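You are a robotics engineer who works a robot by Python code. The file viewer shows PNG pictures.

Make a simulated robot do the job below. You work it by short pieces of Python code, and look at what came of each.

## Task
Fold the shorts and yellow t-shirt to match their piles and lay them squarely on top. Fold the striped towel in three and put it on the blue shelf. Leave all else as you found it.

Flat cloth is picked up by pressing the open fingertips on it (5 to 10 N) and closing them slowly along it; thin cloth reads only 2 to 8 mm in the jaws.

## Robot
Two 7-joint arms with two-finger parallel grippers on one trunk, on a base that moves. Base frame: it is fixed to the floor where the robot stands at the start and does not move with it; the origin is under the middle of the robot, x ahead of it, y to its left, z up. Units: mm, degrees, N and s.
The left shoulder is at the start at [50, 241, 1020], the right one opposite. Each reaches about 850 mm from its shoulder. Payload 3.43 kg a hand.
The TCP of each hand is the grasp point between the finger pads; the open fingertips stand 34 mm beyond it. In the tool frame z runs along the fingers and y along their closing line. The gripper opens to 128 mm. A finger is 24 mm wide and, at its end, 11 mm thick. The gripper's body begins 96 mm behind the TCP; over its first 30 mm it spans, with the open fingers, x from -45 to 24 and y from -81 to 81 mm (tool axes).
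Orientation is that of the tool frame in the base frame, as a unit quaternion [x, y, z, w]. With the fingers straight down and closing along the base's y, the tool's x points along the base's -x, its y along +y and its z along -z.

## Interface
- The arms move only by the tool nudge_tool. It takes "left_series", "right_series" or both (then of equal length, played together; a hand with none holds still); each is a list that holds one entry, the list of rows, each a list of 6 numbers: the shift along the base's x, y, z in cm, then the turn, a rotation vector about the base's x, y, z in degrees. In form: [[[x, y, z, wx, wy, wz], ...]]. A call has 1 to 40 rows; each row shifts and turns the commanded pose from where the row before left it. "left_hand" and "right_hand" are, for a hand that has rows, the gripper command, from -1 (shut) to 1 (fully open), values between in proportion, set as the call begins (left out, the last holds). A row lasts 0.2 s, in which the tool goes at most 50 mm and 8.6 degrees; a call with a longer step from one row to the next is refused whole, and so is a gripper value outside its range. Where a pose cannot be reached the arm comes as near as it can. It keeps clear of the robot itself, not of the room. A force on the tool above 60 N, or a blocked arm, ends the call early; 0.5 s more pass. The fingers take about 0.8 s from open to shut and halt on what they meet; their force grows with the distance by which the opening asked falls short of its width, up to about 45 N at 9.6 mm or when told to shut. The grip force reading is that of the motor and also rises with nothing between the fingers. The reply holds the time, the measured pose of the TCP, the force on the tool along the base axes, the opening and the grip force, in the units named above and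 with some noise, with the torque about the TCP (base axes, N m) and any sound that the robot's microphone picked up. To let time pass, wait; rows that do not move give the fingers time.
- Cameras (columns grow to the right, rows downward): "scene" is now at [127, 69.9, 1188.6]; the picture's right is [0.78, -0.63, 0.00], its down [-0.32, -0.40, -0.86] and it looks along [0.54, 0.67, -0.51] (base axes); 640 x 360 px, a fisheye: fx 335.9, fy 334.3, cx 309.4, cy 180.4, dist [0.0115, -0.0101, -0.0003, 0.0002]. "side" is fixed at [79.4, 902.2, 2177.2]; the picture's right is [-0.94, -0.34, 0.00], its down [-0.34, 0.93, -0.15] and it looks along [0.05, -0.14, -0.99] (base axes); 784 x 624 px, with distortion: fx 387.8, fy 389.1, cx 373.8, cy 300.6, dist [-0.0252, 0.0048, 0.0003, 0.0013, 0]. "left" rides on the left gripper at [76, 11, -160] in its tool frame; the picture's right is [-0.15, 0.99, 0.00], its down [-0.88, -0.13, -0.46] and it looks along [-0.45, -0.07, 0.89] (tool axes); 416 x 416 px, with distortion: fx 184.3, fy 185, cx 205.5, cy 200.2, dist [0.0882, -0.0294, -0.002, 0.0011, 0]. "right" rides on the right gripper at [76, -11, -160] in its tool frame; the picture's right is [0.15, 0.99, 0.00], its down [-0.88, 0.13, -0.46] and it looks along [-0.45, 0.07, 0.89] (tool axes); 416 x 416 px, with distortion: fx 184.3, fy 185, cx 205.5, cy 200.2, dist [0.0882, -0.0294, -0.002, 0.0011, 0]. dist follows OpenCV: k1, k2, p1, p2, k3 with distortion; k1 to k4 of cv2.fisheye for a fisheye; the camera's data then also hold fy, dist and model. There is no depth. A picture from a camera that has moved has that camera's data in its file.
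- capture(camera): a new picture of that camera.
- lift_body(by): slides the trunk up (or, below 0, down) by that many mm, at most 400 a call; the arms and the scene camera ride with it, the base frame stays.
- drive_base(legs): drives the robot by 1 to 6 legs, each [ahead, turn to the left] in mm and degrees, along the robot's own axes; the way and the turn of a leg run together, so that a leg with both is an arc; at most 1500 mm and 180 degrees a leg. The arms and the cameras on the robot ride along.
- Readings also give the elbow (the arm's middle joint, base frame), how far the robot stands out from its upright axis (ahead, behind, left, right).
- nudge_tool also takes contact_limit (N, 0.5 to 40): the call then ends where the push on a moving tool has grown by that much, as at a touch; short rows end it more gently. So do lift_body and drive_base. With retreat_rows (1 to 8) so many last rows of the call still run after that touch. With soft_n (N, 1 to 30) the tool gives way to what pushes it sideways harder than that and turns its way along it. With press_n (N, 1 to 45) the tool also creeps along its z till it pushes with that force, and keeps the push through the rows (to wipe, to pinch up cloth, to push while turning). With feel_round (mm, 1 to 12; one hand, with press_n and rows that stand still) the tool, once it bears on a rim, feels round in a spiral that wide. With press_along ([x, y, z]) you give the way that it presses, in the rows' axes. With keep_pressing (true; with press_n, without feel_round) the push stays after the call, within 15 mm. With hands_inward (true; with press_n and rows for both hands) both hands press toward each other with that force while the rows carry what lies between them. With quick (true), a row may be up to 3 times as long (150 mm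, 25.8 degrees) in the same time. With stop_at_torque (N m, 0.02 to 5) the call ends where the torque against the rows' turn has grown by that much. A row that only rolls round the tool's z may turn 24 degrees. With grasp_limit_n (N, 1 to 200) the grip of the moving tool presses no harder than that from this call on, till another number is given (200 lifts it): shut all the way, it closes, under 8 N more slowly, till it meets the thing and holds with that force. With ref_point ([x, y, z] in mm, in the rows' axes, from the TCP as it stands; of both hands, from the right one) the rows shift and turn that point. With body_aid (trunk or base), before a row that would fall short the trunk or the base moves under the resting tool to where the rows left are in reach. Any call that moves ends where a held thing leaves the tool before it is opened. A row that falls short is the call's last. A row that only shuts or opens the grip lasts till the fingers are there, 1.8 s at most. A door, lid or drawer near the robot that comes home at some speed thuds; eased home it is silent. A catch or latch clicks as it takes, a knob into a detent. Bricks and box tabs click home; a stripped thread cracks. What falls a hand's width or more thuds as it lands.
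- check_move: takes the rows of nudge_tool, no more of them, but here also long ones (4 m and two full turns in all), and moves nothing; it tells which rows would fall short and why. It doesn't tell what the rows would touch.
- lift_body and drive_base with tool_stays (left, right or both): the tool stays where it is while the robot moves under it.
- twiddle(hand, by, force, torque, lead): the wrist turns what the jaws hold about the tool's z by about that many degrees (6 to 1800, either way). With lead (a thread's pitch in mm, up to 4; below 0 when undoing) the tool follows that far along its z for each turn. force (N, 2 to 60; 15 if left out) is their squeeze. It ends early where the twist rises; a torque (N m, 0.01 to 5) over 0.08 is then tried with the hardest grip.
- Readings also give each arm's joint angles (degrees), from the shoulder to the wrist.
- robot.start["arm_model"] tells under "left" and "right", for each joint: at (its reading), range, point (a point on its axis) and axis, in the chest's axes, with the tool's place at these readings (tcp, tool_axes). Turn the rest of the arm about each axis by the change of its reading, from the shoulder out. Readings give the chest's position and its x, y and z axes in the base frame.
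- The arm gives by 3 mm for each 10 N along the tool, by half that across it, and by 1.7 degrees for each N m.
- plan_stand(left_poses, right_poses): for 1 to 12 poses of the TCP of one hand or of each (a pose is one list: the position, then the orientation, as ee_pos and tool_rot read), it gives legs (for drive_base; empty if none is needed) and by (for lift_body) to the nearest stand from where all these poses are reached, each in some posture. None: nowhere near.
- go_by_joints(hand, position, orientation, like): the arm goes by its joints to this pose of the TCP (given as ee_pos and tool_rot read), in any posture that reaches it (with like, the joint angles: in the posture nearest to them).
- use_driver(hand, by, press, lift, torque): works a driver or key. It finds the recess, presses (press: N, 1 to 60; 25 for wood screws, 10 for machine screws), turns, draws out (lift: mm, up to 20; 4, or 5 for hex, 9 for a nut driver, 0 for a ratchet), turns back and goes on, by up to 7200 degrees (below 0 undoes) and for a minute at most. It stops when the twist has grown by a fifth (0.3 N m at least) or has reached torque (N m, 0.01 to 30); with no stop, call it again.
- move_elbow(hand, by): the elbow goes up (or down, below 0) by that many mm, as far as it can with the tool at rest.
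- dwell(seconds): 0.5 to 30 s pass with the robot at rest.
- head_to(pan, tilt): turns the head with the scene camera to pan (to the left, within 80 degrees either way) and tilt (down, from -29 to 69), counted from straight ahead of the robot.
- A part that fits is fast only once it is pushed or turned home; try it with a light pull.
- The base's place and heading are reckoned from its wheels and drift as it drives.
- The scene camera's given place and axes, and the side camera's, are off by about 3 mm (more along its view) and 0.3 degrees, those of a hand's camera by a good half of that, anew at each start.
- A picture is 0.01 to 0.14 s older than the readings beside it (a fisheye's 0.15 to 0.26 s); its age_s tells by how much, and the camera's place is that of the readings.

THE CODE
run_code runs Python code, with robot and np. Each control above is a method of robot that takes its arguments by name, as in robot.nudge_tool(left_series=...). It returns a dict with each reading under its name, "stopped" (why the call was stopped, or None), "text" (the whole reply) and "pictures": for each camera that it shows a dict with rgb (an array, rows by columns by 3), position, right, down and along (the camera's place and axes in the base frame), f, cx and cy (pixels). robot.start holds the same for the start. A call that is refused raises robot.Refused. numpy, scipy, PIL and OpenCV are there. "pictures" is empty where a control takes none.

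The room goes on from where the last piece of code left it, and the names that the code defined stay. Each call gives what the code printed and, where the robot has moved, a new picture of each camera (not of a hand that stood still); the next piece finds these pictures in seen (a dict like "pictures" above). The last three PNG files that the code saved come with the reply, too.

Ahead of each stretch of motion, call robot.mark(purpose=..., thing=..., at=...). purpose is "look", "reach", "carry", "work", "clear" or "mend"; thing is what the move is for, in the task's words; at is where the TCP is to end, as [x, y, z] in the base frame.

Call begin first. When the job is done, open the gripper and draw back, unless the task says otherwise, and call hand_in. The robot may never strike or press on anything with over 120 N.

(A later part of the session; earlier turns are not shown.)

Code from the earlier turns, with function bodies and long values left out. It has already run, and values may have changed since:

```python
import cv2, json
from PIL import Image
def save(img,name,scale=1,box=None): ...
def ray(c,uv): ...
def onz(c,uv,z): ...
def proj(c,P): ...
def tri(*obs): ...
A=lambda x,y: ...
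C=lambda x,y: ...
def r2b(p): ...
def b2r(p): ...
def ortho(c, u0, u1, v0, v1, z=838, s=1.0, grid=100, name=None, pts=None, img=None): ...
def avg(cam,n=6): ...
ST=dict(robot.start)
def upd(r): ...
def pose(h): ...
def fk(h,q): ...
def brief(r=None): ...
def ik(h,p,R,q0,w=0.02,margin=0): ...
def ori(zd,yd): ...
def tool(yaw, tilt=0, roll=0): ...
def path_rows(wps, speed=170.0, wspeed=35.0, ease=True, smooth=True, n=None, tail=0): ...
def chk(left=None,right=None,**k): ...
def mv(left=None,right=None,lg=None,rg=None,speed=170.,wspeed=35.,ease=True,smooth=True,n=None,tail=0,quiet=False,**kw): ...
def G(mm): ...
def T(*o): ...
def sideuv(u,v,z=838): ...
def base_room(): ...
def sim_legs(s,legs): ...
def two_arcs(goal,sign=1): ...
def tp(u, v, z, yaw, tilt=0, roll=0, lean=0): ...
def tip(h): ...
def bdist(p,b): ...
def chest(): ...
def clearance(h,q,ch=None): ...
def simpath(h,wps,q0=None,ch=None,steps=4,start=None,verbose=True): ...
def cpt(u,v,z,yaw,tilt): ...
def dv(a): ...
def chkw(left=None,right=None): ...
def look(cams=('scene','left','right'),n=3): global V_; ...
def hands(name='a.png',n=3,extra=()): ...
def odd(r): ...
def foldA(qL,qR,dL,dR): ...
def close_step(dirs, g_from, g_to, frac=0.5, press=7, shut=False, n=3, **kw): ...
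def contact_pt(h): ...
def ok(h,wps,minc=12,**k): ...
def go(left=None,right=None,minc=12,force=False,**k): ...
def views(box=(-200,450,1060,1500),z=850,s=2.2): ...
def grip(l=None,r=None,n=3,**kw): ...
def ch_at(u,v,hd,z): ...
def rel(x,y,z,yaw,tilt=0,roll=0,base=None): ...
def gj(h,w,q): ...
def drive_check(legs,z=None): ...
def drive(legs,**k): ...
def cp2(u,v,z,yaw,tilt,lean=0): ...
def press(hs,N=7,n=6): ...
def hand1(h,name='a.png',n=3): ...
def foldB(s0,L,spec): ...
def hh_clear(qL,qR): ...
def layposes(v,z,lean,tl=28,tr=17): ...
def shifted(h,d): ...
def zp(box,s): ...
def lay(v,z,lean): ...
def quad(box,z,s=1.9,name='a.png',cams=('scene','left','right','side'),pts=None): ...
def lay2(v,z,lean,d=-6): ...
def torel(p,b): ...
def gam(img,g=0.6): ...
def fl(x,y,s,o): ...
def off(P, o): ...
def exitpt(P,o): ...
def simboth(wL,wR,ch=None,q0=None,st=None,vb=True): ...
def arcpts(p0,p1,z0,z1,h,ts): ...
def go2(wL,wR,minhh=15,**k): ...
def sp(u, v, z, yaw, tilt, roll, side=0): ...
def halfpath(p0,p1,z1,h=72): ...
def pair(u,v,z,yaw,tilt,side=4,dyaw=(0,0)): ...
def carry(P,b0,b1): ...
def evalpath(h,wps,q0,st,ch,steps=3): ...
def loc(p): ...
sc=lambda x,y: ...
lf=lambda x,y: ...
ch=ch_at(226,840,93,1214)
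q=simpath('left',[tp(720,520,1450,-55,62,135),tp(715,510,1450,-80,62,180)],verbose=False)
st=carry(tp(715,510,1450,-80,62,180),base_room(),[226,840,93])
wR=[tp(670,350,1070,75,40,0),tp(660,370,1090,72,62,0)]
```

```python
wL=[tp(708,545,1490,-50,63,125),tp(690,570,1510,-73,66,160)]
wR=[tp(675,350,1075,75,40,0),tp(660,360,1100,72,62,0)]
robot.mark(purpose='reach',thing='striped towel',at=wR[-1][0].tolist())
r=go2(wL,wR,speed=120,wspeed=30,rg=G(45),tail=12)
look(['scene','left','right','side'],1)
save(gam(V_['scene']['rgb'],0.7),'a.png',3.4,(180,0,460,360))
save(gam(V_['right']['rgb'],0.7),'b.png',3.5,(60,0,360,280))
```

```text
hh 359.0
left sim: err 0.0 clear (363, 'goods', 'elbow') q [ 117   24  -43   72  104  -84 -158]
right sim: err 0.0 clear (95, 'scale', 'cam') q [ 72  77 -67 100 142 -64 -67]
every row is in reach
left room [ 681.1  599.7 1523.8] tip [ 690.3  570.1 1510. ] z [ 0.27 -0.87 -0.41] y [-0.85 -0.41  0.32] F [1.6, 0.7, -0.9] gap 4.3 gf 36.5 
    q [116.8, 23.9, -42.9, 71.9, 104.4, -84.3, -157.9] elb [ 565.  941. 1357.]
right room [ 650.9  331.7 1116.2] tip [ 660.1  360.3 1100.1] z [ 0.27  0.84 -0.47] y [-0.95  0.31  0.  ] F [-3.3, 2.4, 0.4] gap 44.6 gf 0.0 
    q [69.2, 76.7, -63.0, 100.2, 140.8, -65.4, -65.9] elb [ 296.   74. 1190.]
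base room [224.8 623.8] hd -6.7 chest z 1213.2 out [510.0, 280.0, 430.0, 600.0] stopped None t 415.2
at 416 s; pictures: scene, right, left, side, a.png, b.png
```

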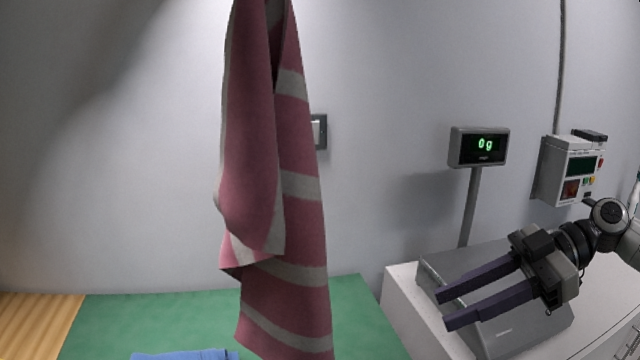

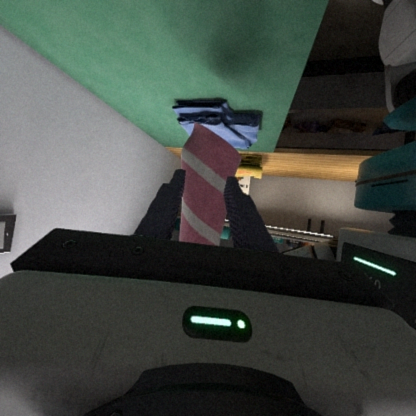

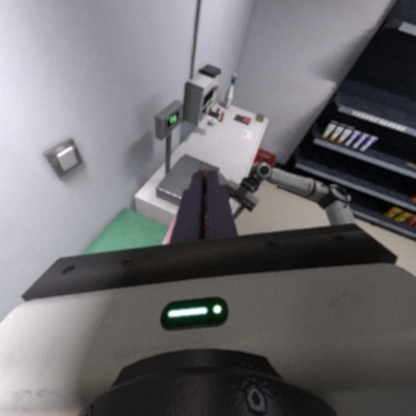

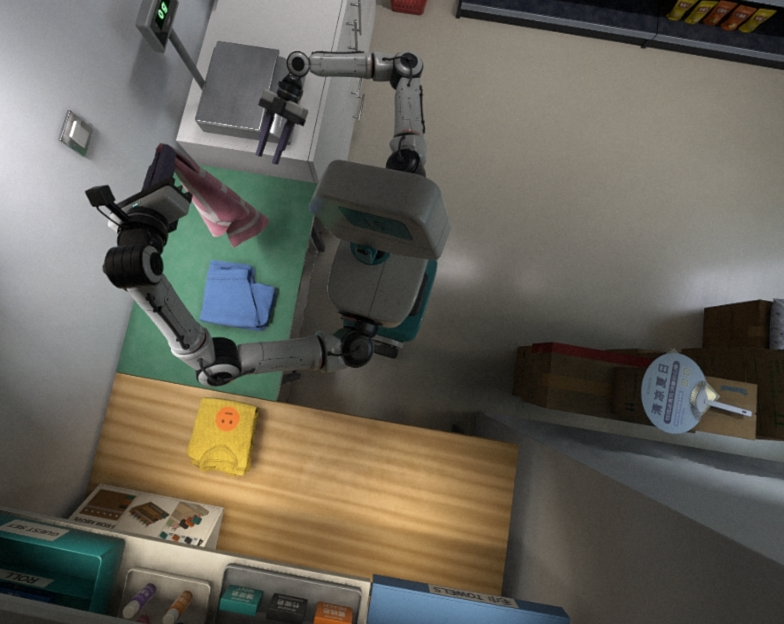

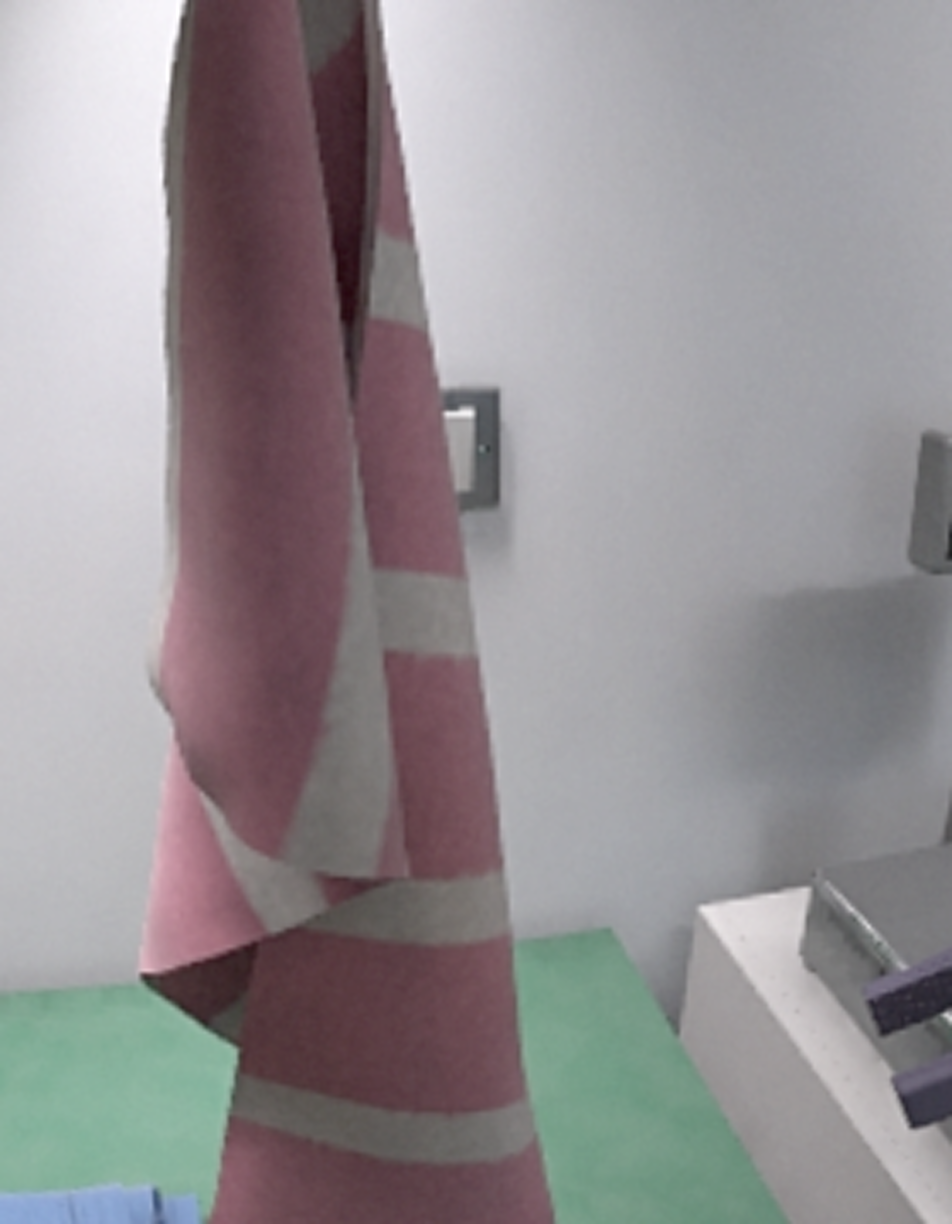

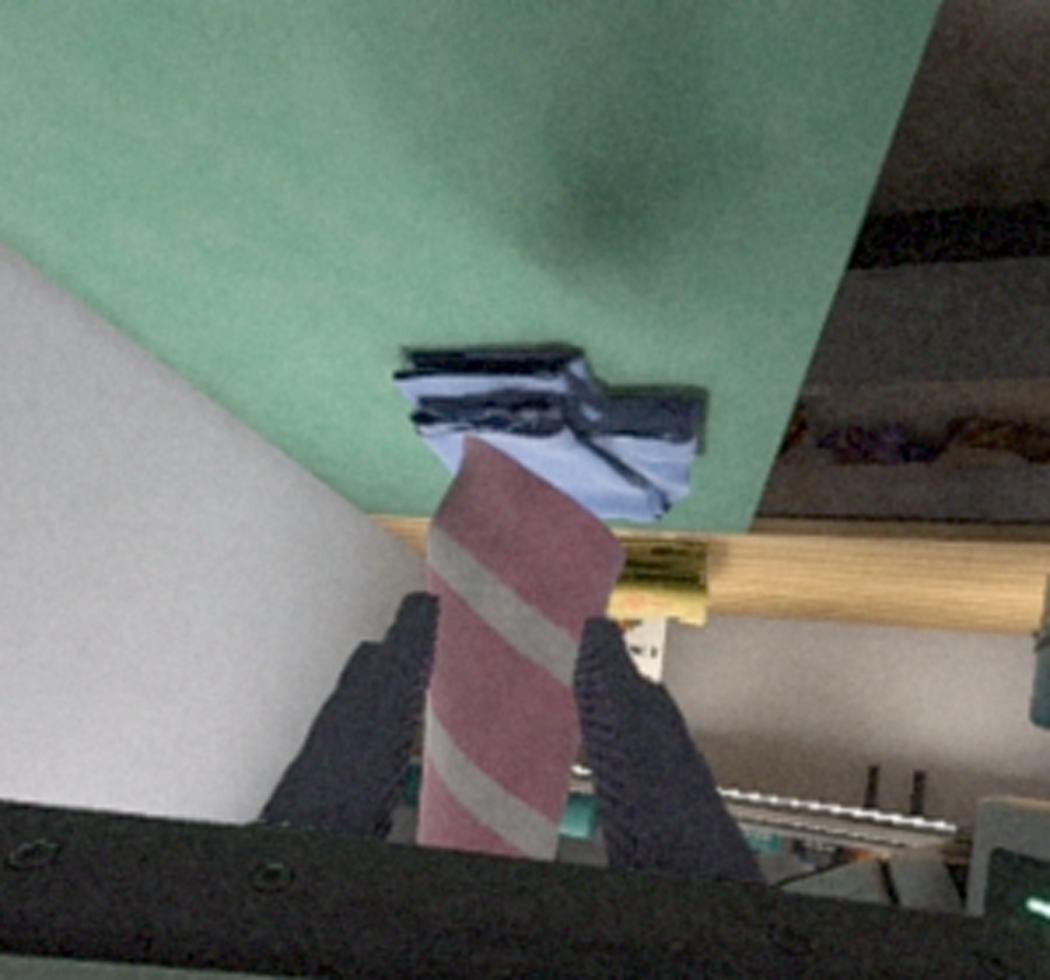

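```python
look(['scene','left','right','side'],3)
save(gam(V_['side']['rgb'],0.6),'a.png',8,(150,140,290,270))
save(gam(V_['scene']['rgb'],0.7),'b.png',5,(190,130,360,360))
print(V_['scene']['position'], b2r(V_['scene']['position']))
```

```text
[ 268.3  658.1 1399.4] [ 384.77993802  597.51560591 1399.4       ]
at 421 s; pictures: a.png, b.png
```

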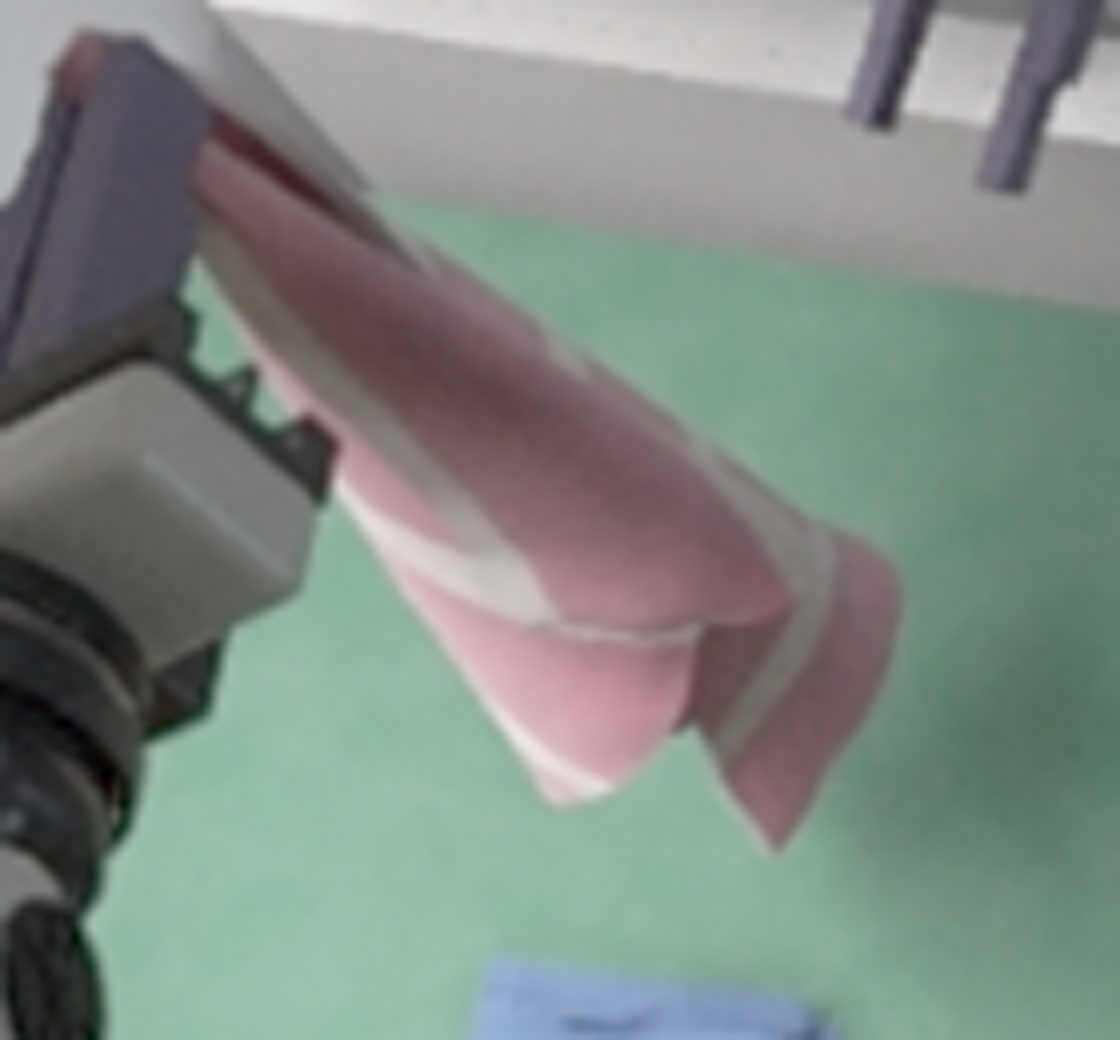

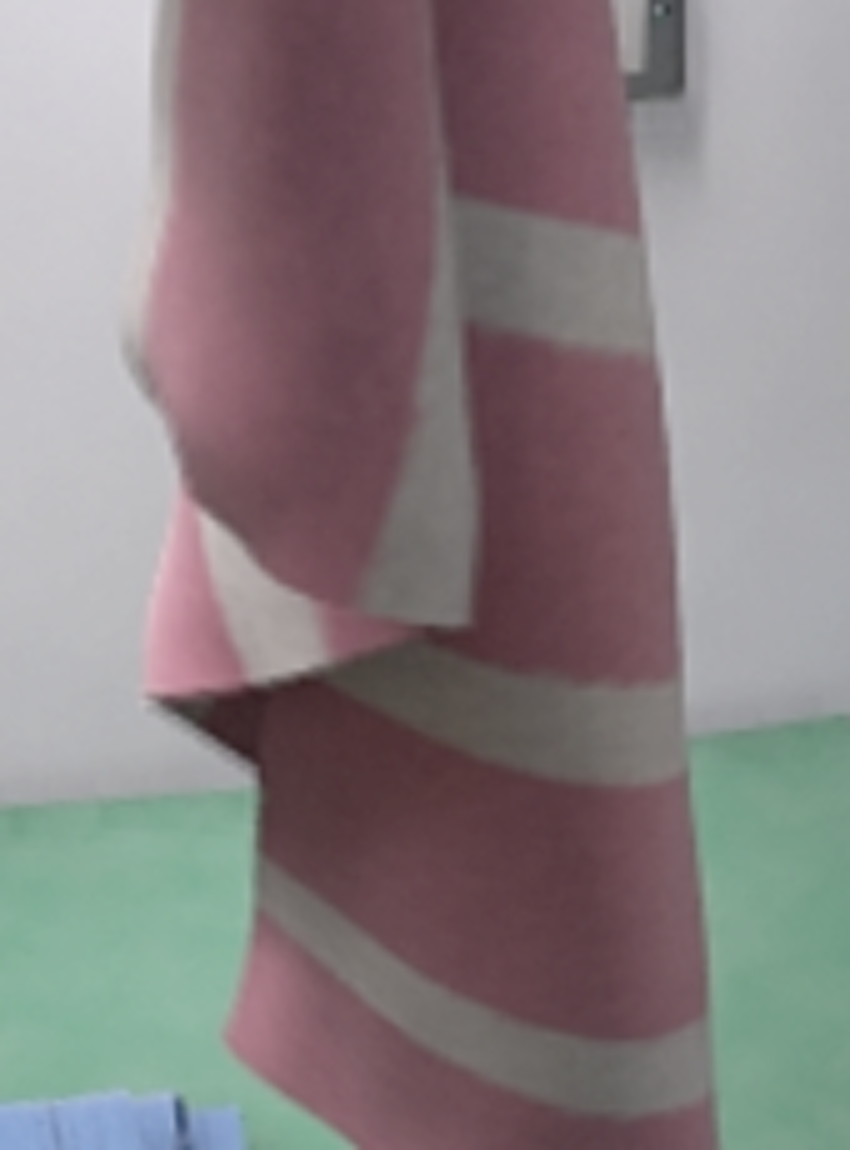

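```python
sc=lambda x,y:(190+x/5,130+y/5); sd=lambda x,y:(150+x/8,140+y/8)
side2=dict(V_['side']); side2['position']=np.array(V_['side']['position'])+r2b([0,10,0])
print('B',T((V_['scene'],sc(122,345)),(side2,sd(500,605))))
print('B+',T((V_['scene'],sc(185,480)),(side2,sd(650,625))))
print('s1',T((V_['scene'],sc(360,610)),(side2,sd(780,612))))
print('lobe2',T((V_['scene'],sc(148,695)),(side2,sd(650,760))))
print('D',T((V_['scene'],sc(225,1045)),(side2,sd(778,855))))
print('D',T((V_['scene'],sc(225,1045)),(V_['right'],(60+622/3.5,550/3.5))))
save(gam(V_['right']['rgb'],0.7),'b.png',5,(130,80,290,260))
```

```text
B (array([ 684.,  620., 1279.]), [8.0, 8.0])
B+ (array([ 644.,  611., 1268.]), [4.2, 4.2])
s1 (array([ 613.,  590., 1255.]), [2.3, 2.3])
lobe2 (array([ 664.,  631., 1207.]), [2.2, 2.2])
D (array([ 654.,  630., 1111.]), [5.9, 5.9])
D (array([ 684.,  626., 1025.]), [41.4, 41.4])
at 421 s; pictures: b.png
```

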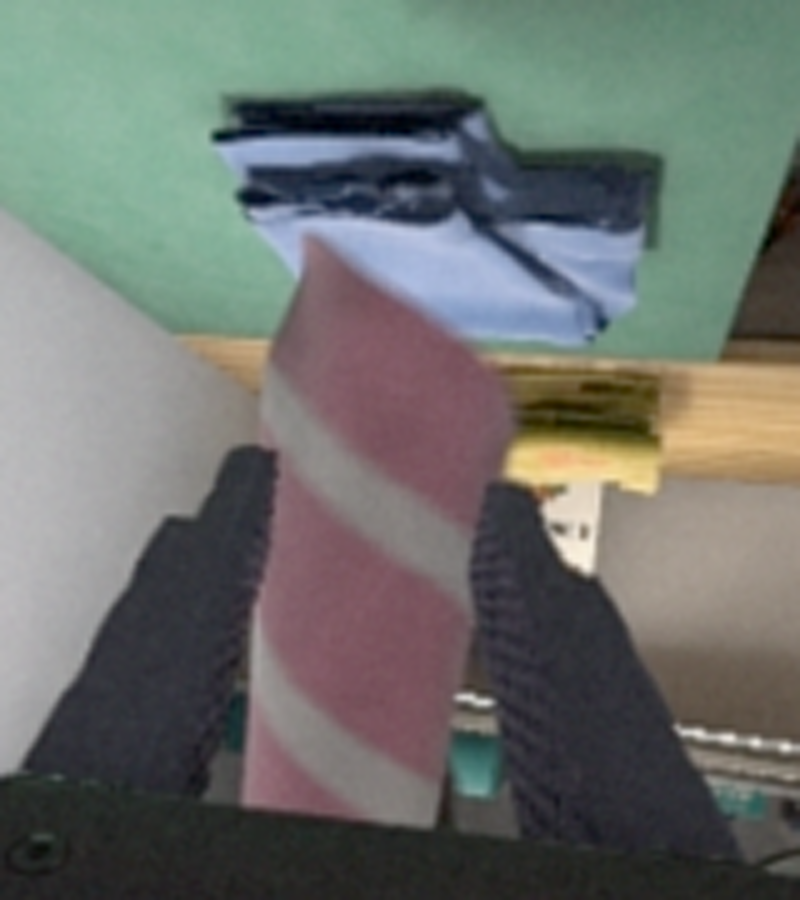

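```python
print(onz(V_['right'],(130+310/5,80+235/5),1030).round(), T((V_['right'],(130+310/5,80+235/5)),(side2,sd(740,640))))
def rollpath(P1,n=6,ccw=True):
    return None
for z in(1345,):
  for (u,v) in[(690,560),(660,540),(720,560)]:
    for yaw,tilt,roll in[(-60,25,0),(-60,35,0),(-50,20,0),(-40,25,0),(-70,35,-20)]:
        W=[tp((690+u)/2,565,1450,-68,52,115),tp(u,v,1390,-64,40,60),tp(u,v,z,yaw,tilt,roll)]
        e=evalpath('left',W,ST['left_joint angles'],pose('left'),chest(),steps=6)
        print(u,v,z,yaw,tilt,roll,round(e[0],1),e[1],round(e[2]),e[3][-1].round())
```

```text
[ 610.  499. 1030.] (array([742., 516., 970.]), [2.2, 2.2])
690 560 1345 -60 25 0 0.0 (367, 'rwall', 'body') 13 [ 128.   13.  -72.   64.  112. -102.   11.]
690 560 1345 -60 35 0 0.0 (368, 'goods', 'elbow') 21 [124.  22. -70.  78. 110. -92.  16.]
690 560 1345 -50 20 0 0.0 (368, 'goods', 'elbow') 9 [ 130.    7.  -75.   57.  111. -106.   18.]
690 560 1345 -40 25 0 0.0 (368, 'goods', 'elbow') 13 [ 131.   11.  -76.   67.  109. -102.   32.]
690 560 1345 -70 35 -20 0.0 (365, 'rwall', 'body') 21 [123.  22. -70.  74. 114. -92.  23.]
660 540 1345 -60 25 0 0.0 (367, 'goods', 'elbow') 15 [ 130.   12.  -73.   67.  114. -100.   16.]
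660 540 1345 -60 35 0 0.0 (367, 'goods', 'elbow') 22 [127.  20. -71.  82. 111. -90.  21.]
660 540 1345 -50 20 0 0.0 (367, 'goods', 'elbow') 10 [ 132.    6.  -76.   61.  114. -105.   23.]
660 540 1345 -40 25 0 0.0 (367, 'goods', 'elbow') 15 [ 134.    9.  -77.   69.  112. -100.   37.]
660 540 1345 -70 35 -20 0.0 (367, 'goods', 'elbow') 22 [125.  21. -71.  79. 116. -89.  29.]
720 560 1345 -60 25 0 0.0 (337, 'rwall', 'body') 12 [ 126.   10.  -72.   56.  108. -103.    5.]
720 560 1345 -60 35 0 0.0 (349, 'rwall', 'body') 20 [122.  19. -69.  72. 107. -93.  11.]
720 560 1345 -50 20 0 0.0 (339, 'rwall', 'body') 7 [ 129.    4.  -75.   48.  107. -108.   11.]
720 560 1345 -40 25 0 0.0 (358, 'rwall', 'body') 12 [ 129.    9.  -75.   60.  105. -103.   27.]
720 560 1345 -70 35 -20 0.0 (335, 'rwall', 'body') 20 [121.  19. -69.  67. 112. -93.  18.]
at 421 s; pictures: none, as the robot has not moved
```

```python
for (u,v,yaw,roll) in[(720,590,-20,205),(720,590,-15,215),(730,600,-5,225),(730,600,0,235),(720,620,10,240)]:
    W=[tp((690+u)/2,(570+v)/2,1510,(yaw-73)/2,66,(roll+160)/2),tp(u,v,1510,yaw,66,roll)]
    e=evalpath('left',W,ST['left_joint angles'],pose('left'),chest(),steps=6)
    print(u,v,yaw,roll,round(e[0],1),e[1],round(e[2]),e[3][-1].round()); chkw(W)
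```

```text
720 590 -20 205 0.0 (362, 'goods', 'elbow') 15 [ 136.   18.  -65.   83.   75.  -95. -151.]
every row is in reach
720 590 -15 215 0.0 (364, 'goods', 'elbow') 15 [ 138.   15.  -67.   81.   73.  -98. -157.]
every row is in reach
730 600 -5 225 0.0 (365, 'goods', 'elbow') 9 [ 141.   11.  -72.   76.   71. -102. -163.]
every row is in reach
730 600 0 235 0.0 (367, 'goods', 'elbow') 2 [ 143.    7.  -75.   73.   70. -104. -170.]
every row is in reach
720 620 10 240 0.0 (366, 'goods', 'elbow') 1 [ 146.    4.  -78.   69.   70. -110. -171.]
every row is in reach
at 421 s; pictures: scene, side
```

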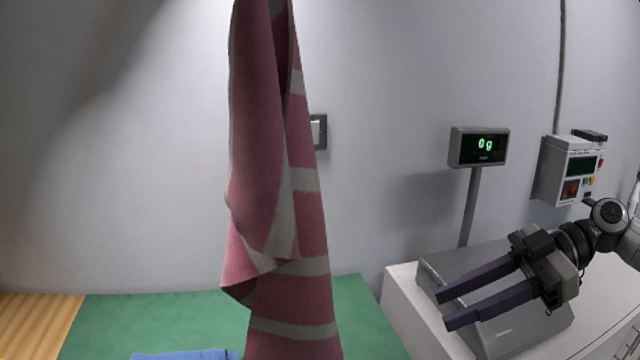

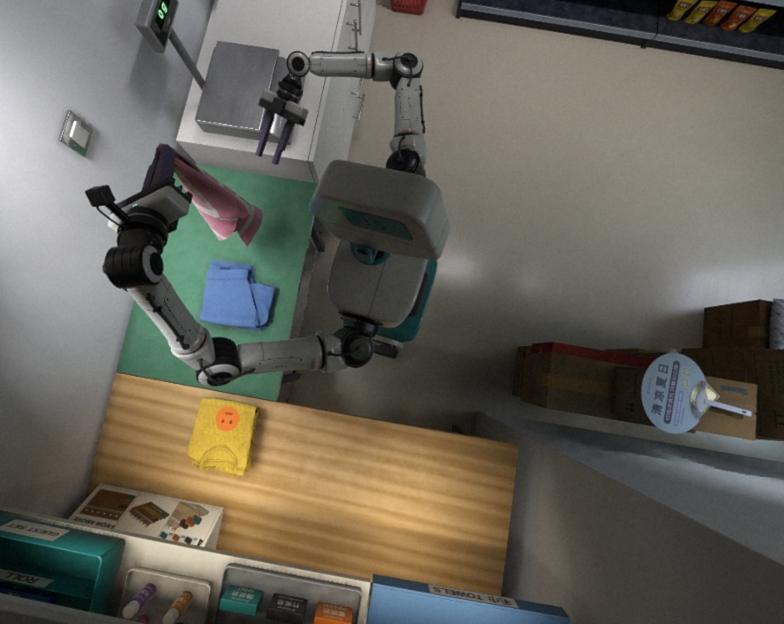

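```python
W=[tp(710,578,1510,-40,66,191),tp(730,585,1510,-8,66,222)]
robot.mark(purpose='work',thing='striped towel',at=W[-1][0].tolist())
r=go2(W,None,speed=100,wspeed=25,tail=12)
look(['scene','left','right','side'],1)
save(gam(V_['scene']['rgb'],0.7),'a.png',3.4,(180,0,460,360))
save(gam(V_['side']['rgb'],0.6),'b.png',7,(140,130,300,280))
```

```text
hh 397.0
left sim: err 0.0 clear (367, 'goods', 'elbow') q [ 140   10  -71   76   71 -100 -161]
every row is in reach
left room [ 698.9  589.6 1524. ] tip [ 729.5  585.  1510. ] z [ 0.9  -0.14 -0.41] y [-0.38 -0.7  -0.61] F [0.9, 0.9, -0.5] gap 4.3 gf 36.7 
    q [140.2, 10.1, -71.1, 75.6, 71.6, -100.0, -161.3] elb [ 498.  871. 1455.]
right room [ 650.9  331.7 1116.2] tip [ 660.1  360.3 1100.1] z [ 0.27  0.84 -0.47] y [-0.95  0.31  0.  ] F [-1.9, 3.4, 0.2] gap 44.6 gf 0.0 
    q [69.2, 76.7, -63.0, 100.2, 140.8, -65.4, -65.9] elb [ 296.   74. 1190.]
base room [224.8 623.8] hd -6.7 chest z 1213.4 out [510.0, 280.0, 350.0, 600.0] stopped None t 426.6
at 427 s; pictures: scene, left, side, a.png, b.png
```

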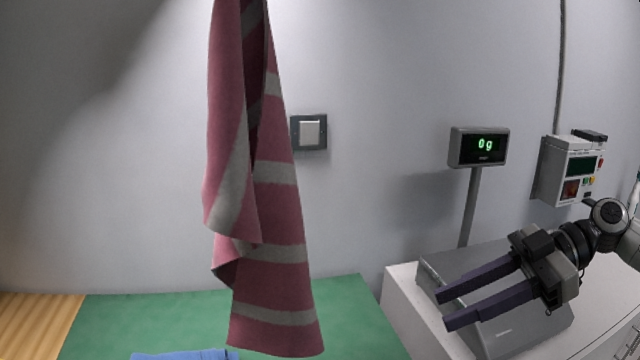

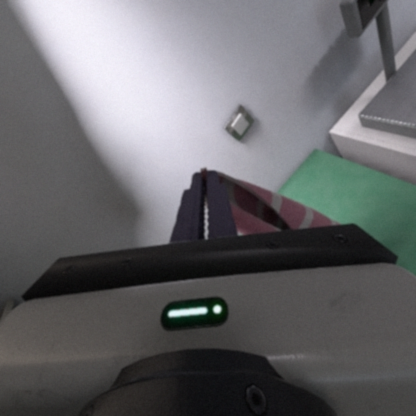

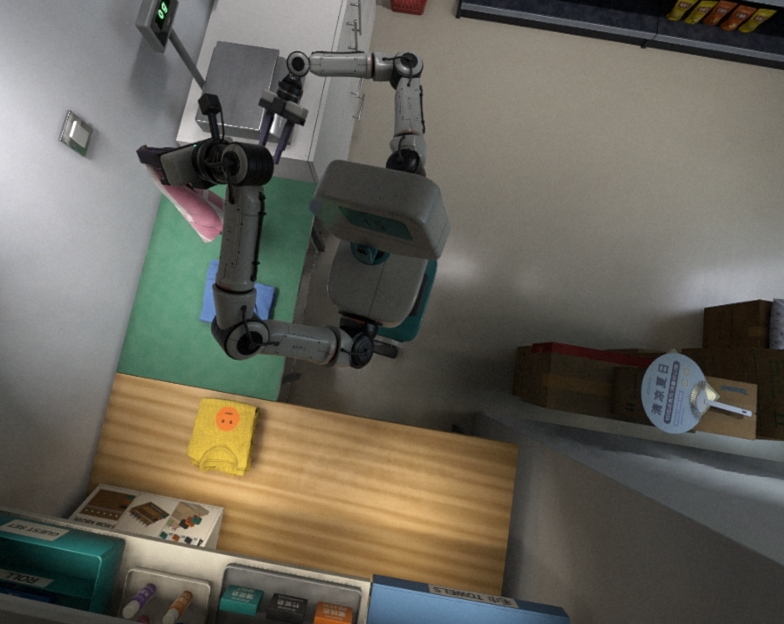

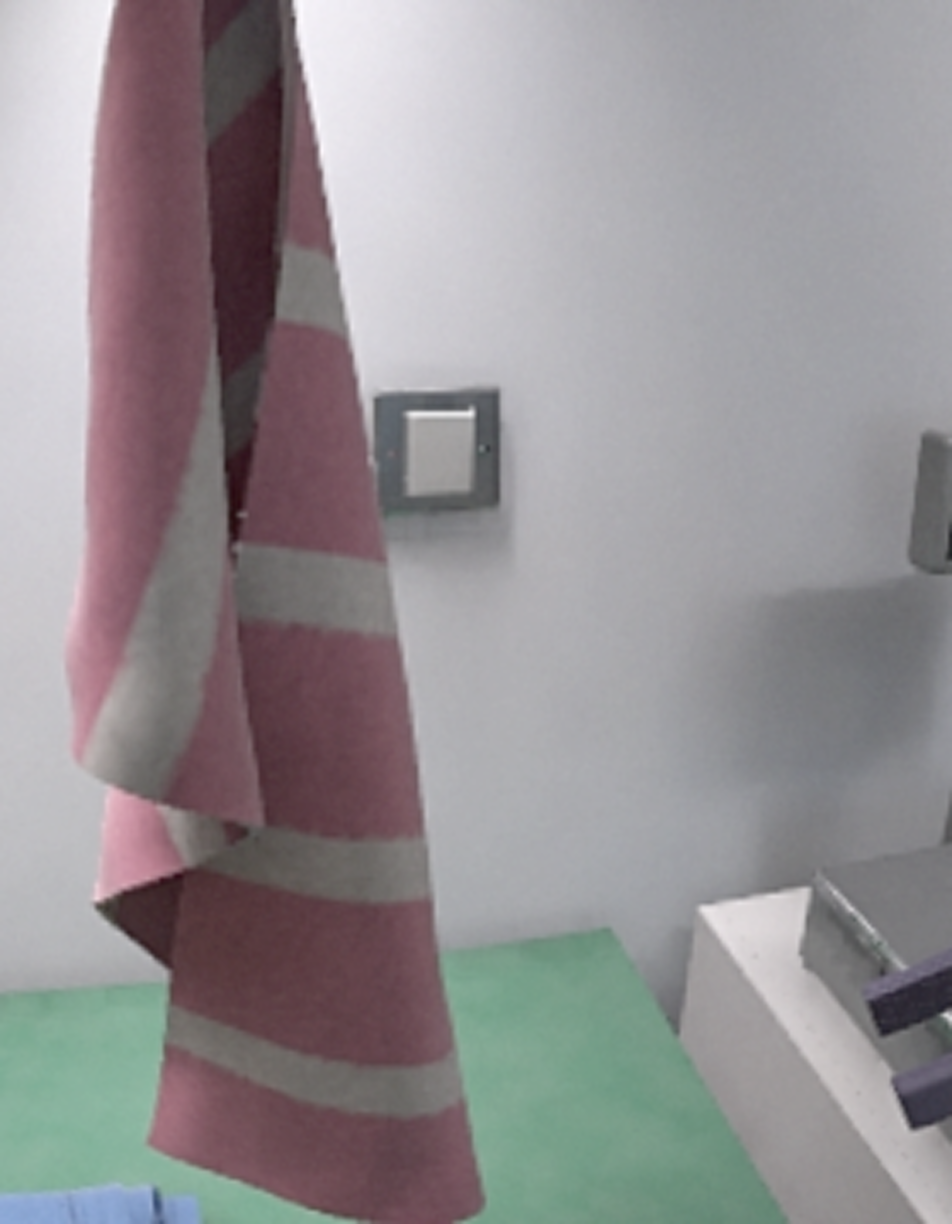

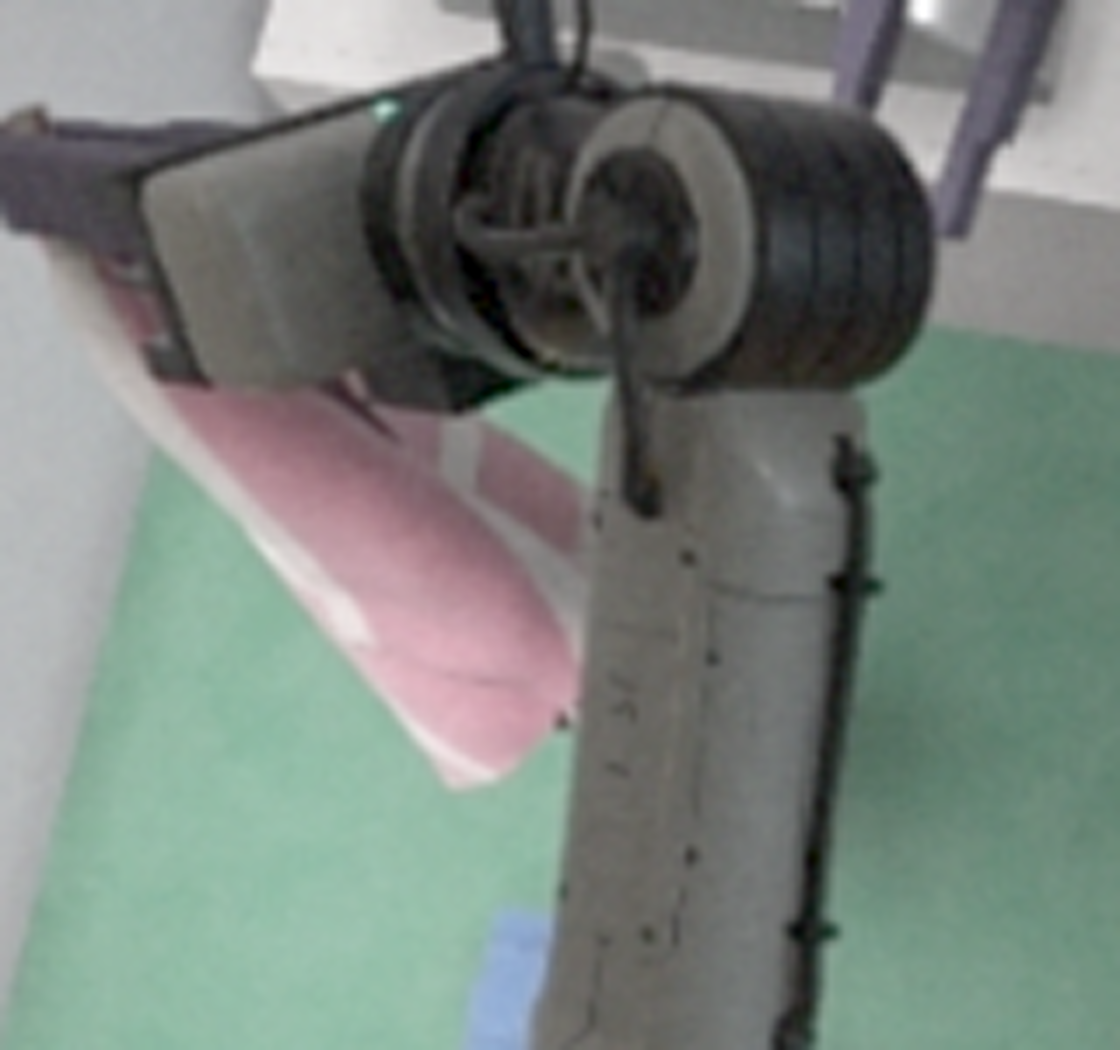

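```python
W=[tp(730,565,1475,-20,54,170),tp(735,545,1440,-30,45,115),tp(740,535,1425,-35,42,60),tp(745,535,1420,-38,42,20),tp(745,535,1420,-40,42,-18)]
e=evalpath('left',W,ST['left_joint angles'],pose('left'),chest(),steps=6)
print(round(e[0],1),e[1],round(e[2]),[q.round() for q in e[3]]); chkw(W)
for psi in (30,50,70):
    simpath('right',[tp(715,470,1160,psi,60,0)])
```

```text
0.0 (364, 'rwall', 'body') 12 [array([ 134.,    9.,  -63.,   70.,   78., -101., -121.]), array([ 129.,    6.,  -59.,   63.,   81., -102.,  -77.]), array([ 126.,    5.,  -57.,   59.,   82., -102.,  -28.]), array([ 124.,    5.,  -55.,   60.,   81., -102.,    8.]), array([ 123.,    5.,  -53.,   60.,   80., -103.,   44.])]
every row is in reach
right q [ 84  61 -64 133  65 -58  42] err 0.0 elb [ 379.   99. 1205.] (116, 'scale', 'cam')
right q [ 86  65 -68 120 100 -46  -3] err 0.0 elb [ 358.   90. 1209.] (113, 'scale', 'cam')
right q [ 83  59 -66 101 126 -59 -40] err 0.0 elb [ 389.  105. 1201.] (113, 'scale', 'cam')
at 429 s; pictures: scene, side
```

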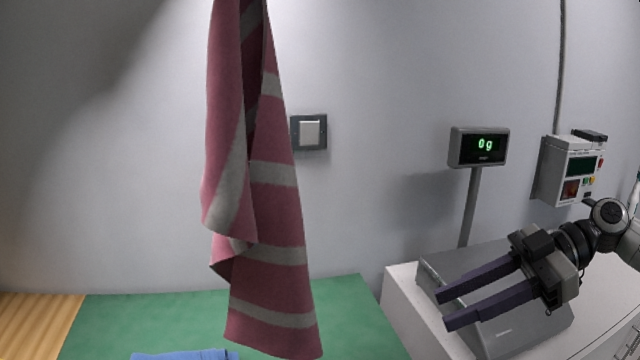

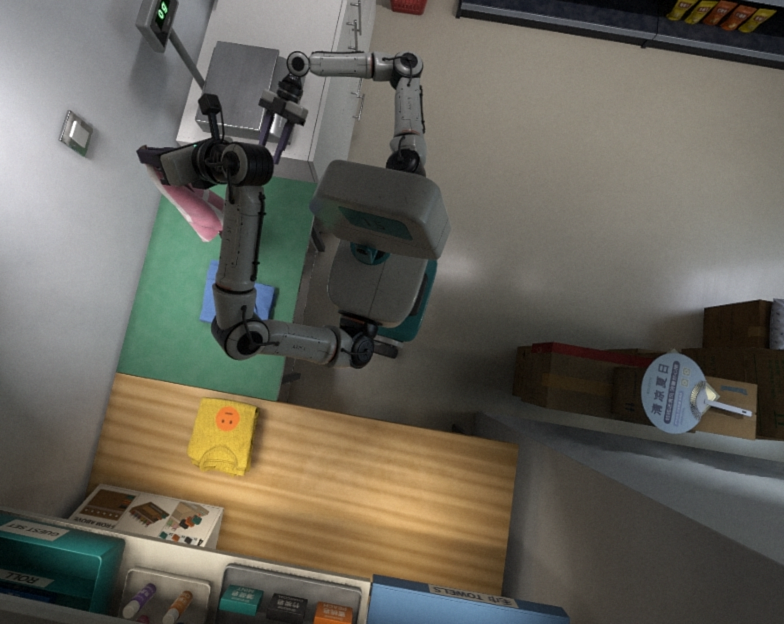

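```python
robot.mark(purpose='work',thing='striped towel',at=W[-1][0].tolist())
r=go2(W,None,speed=100,wspeed=36,tail=6)
upd(robot.head_to(pan=-8,tilt=28))
look(['scene','left','right','side'],1)
save(gam(V_['scene']['rgb'],0.7),'a.png',3.4,(180,0,460,360))
save(gam(V_['right']['rgb'],0.7),'b.png',4,(90,60,330,270))
save(gam(V_['left']['rgb'],0.7),'c.png',4,(90,0,330,270))
```

```text
hh 349.0
left sim: err 0.0 clear (364, 'rwall', 'body') q [ 123    5  -53   60   80 -103   44]
every row is in reach
left room [ 727.3  549.  1445.5] tip [ 744.7  534.1 1420.3] z [ 0.51 -0.44 -0.74] y [ 0.44  0.87 -0.21] F [0.6, 0.4, -0.3] gap 4.3 gf 37.5 
    q [122.9, 5.3, -52.4, 59.9, 80.4, -102.3, 44.3] elb [ 556.  841. 1392.]
right room [ 650.9  331.6 1116.2] tip [ 660.1  360.2 1100.1] z [ 0.27  0.84 -0.47] y [-0.95  0.31  0.  ] F [-2.1, 2.4, 1.7] gap 44.6 gf 0.1 
    q [69.2, 76.7, -63.0, 100.2, 140.8, -65.4, -65.9] elb [ 296.   74. 1190.]
base room [224.8 623.8] hd -6.7 chest z 1213.0 out [540.0, 280.0, 330.0, 600.0] stopped None t 437.1
at 439 s; pictures: scene, left, side, a.png, b.png, c.png
```

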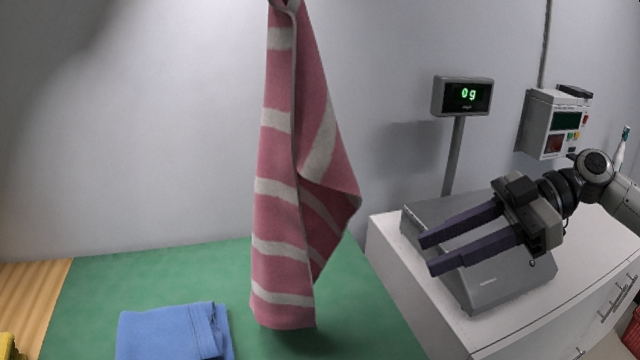

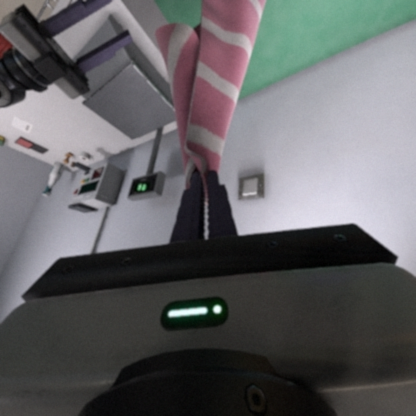

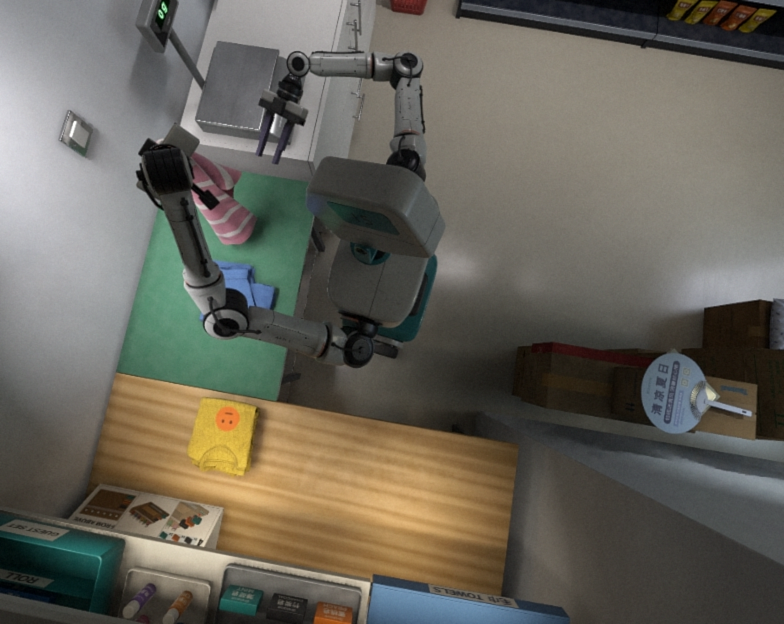

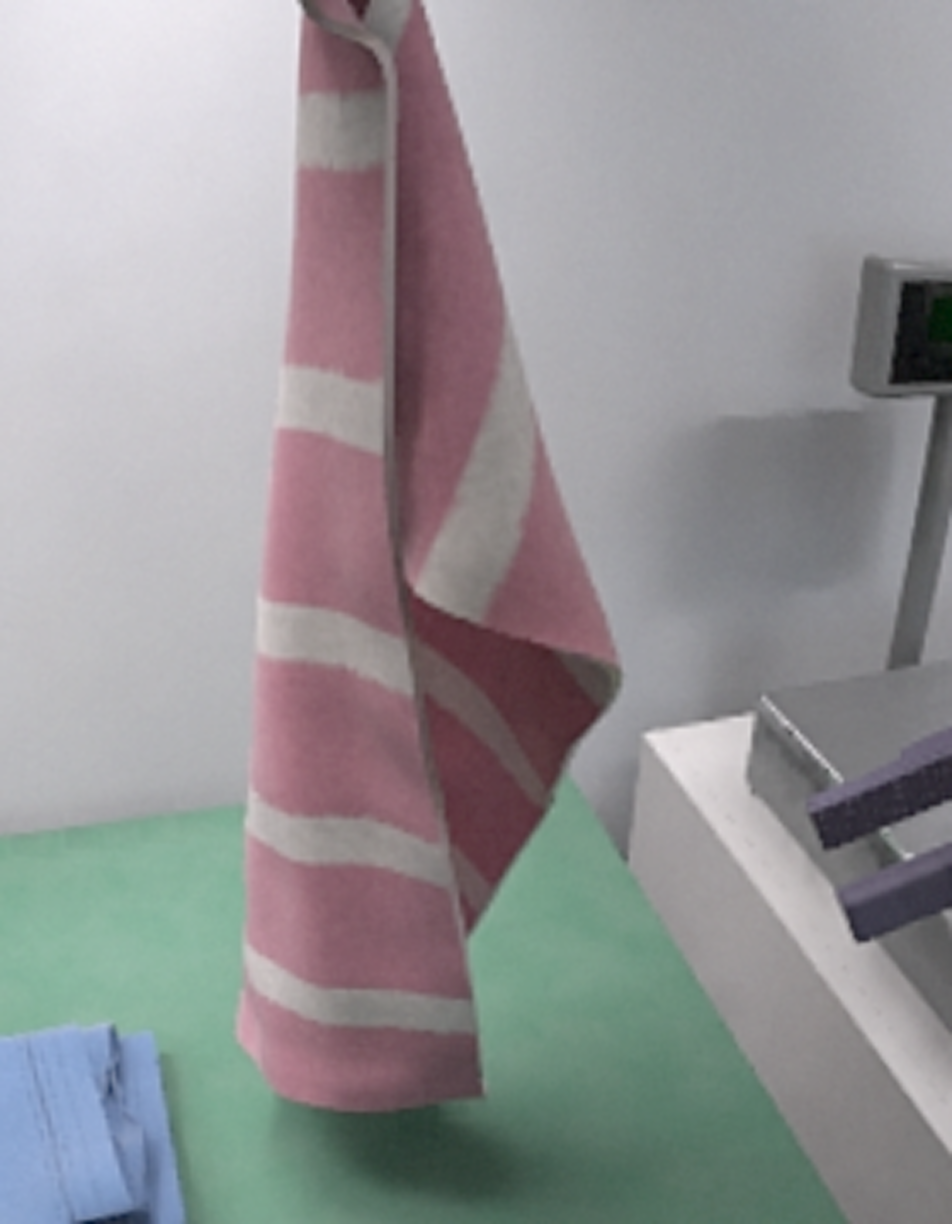

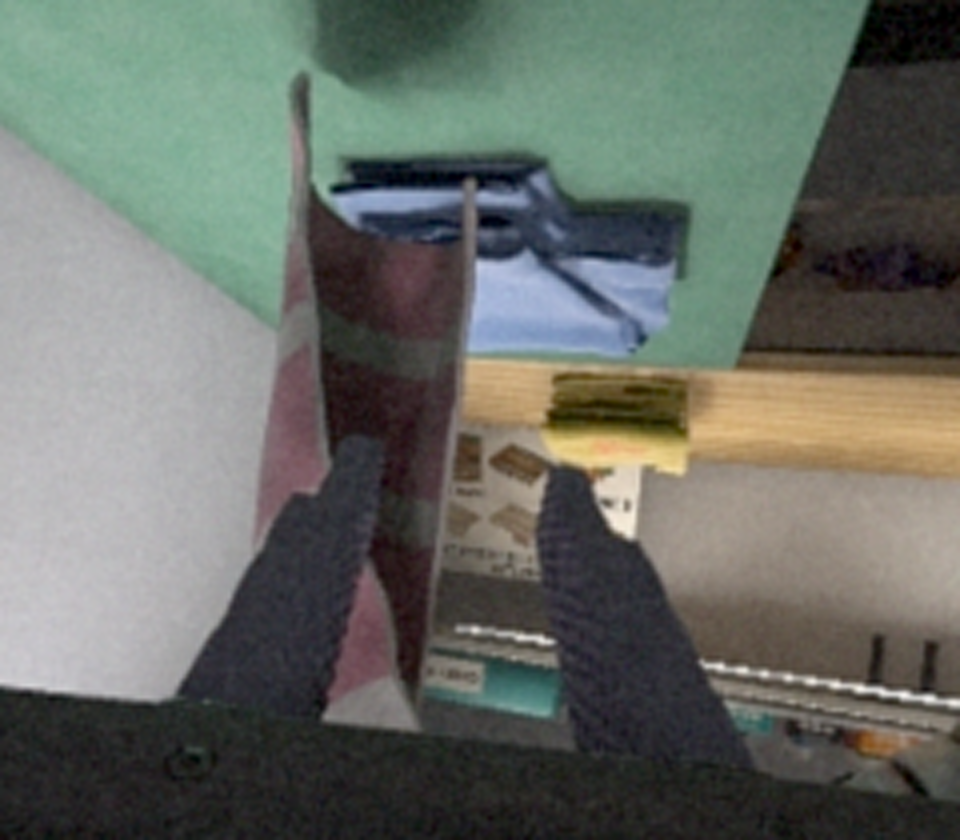

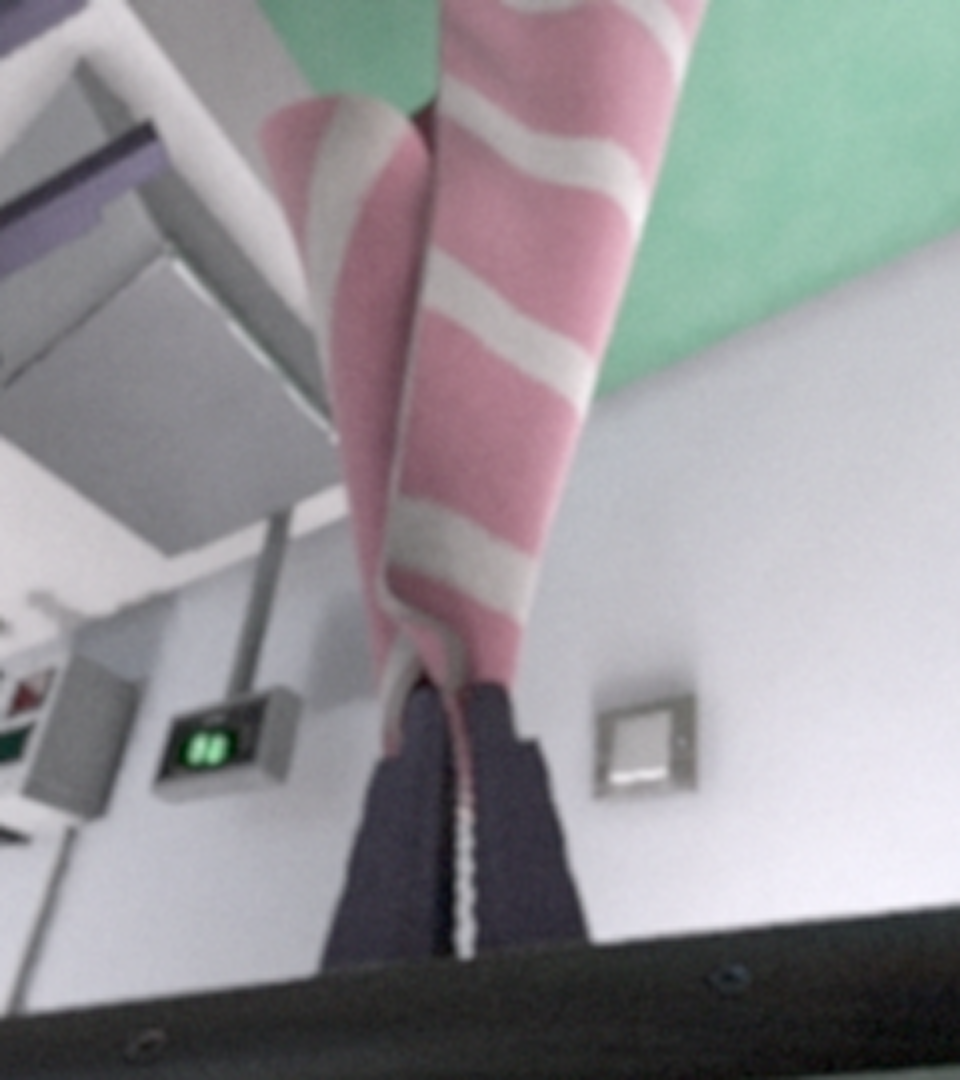

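```python
import time
ims=[];obs=[]
for i in range(6):
    a=robot.capture(camera='scene')['pictures']['scene']; b=robot.capture(camera='right')['pictures']['right']
    obs.append((a,b))
    ims.append(np.vstack([cv2.resize(gam(a['rgb'][270:345,280:340],0.7),None,fx=4,fy=4,interpolation=cv2.INTER_CUBIC),cv2.resize(gam(b['rgb'][80:155,175:235],0.7),None,fx=4,fy=4,interpolation=cv2.INTER_CUBIC)]))
    time.sleep(0.1)
Image.fromarray(np.hstack(ims)).save('a.png')
print(T((V_['scene'],(322,322)),(V_['right'],(207.5,105))))
print('C',T((V_['scene'],(315,290)),(V_['right'],(165.5,78))))
```

```text
(array([708., 486., 943.]), [0.3, 0.3])
C (array([797., 470., 911.]), [10.6, 10.6])
at 439 s; pictures: a.png
```

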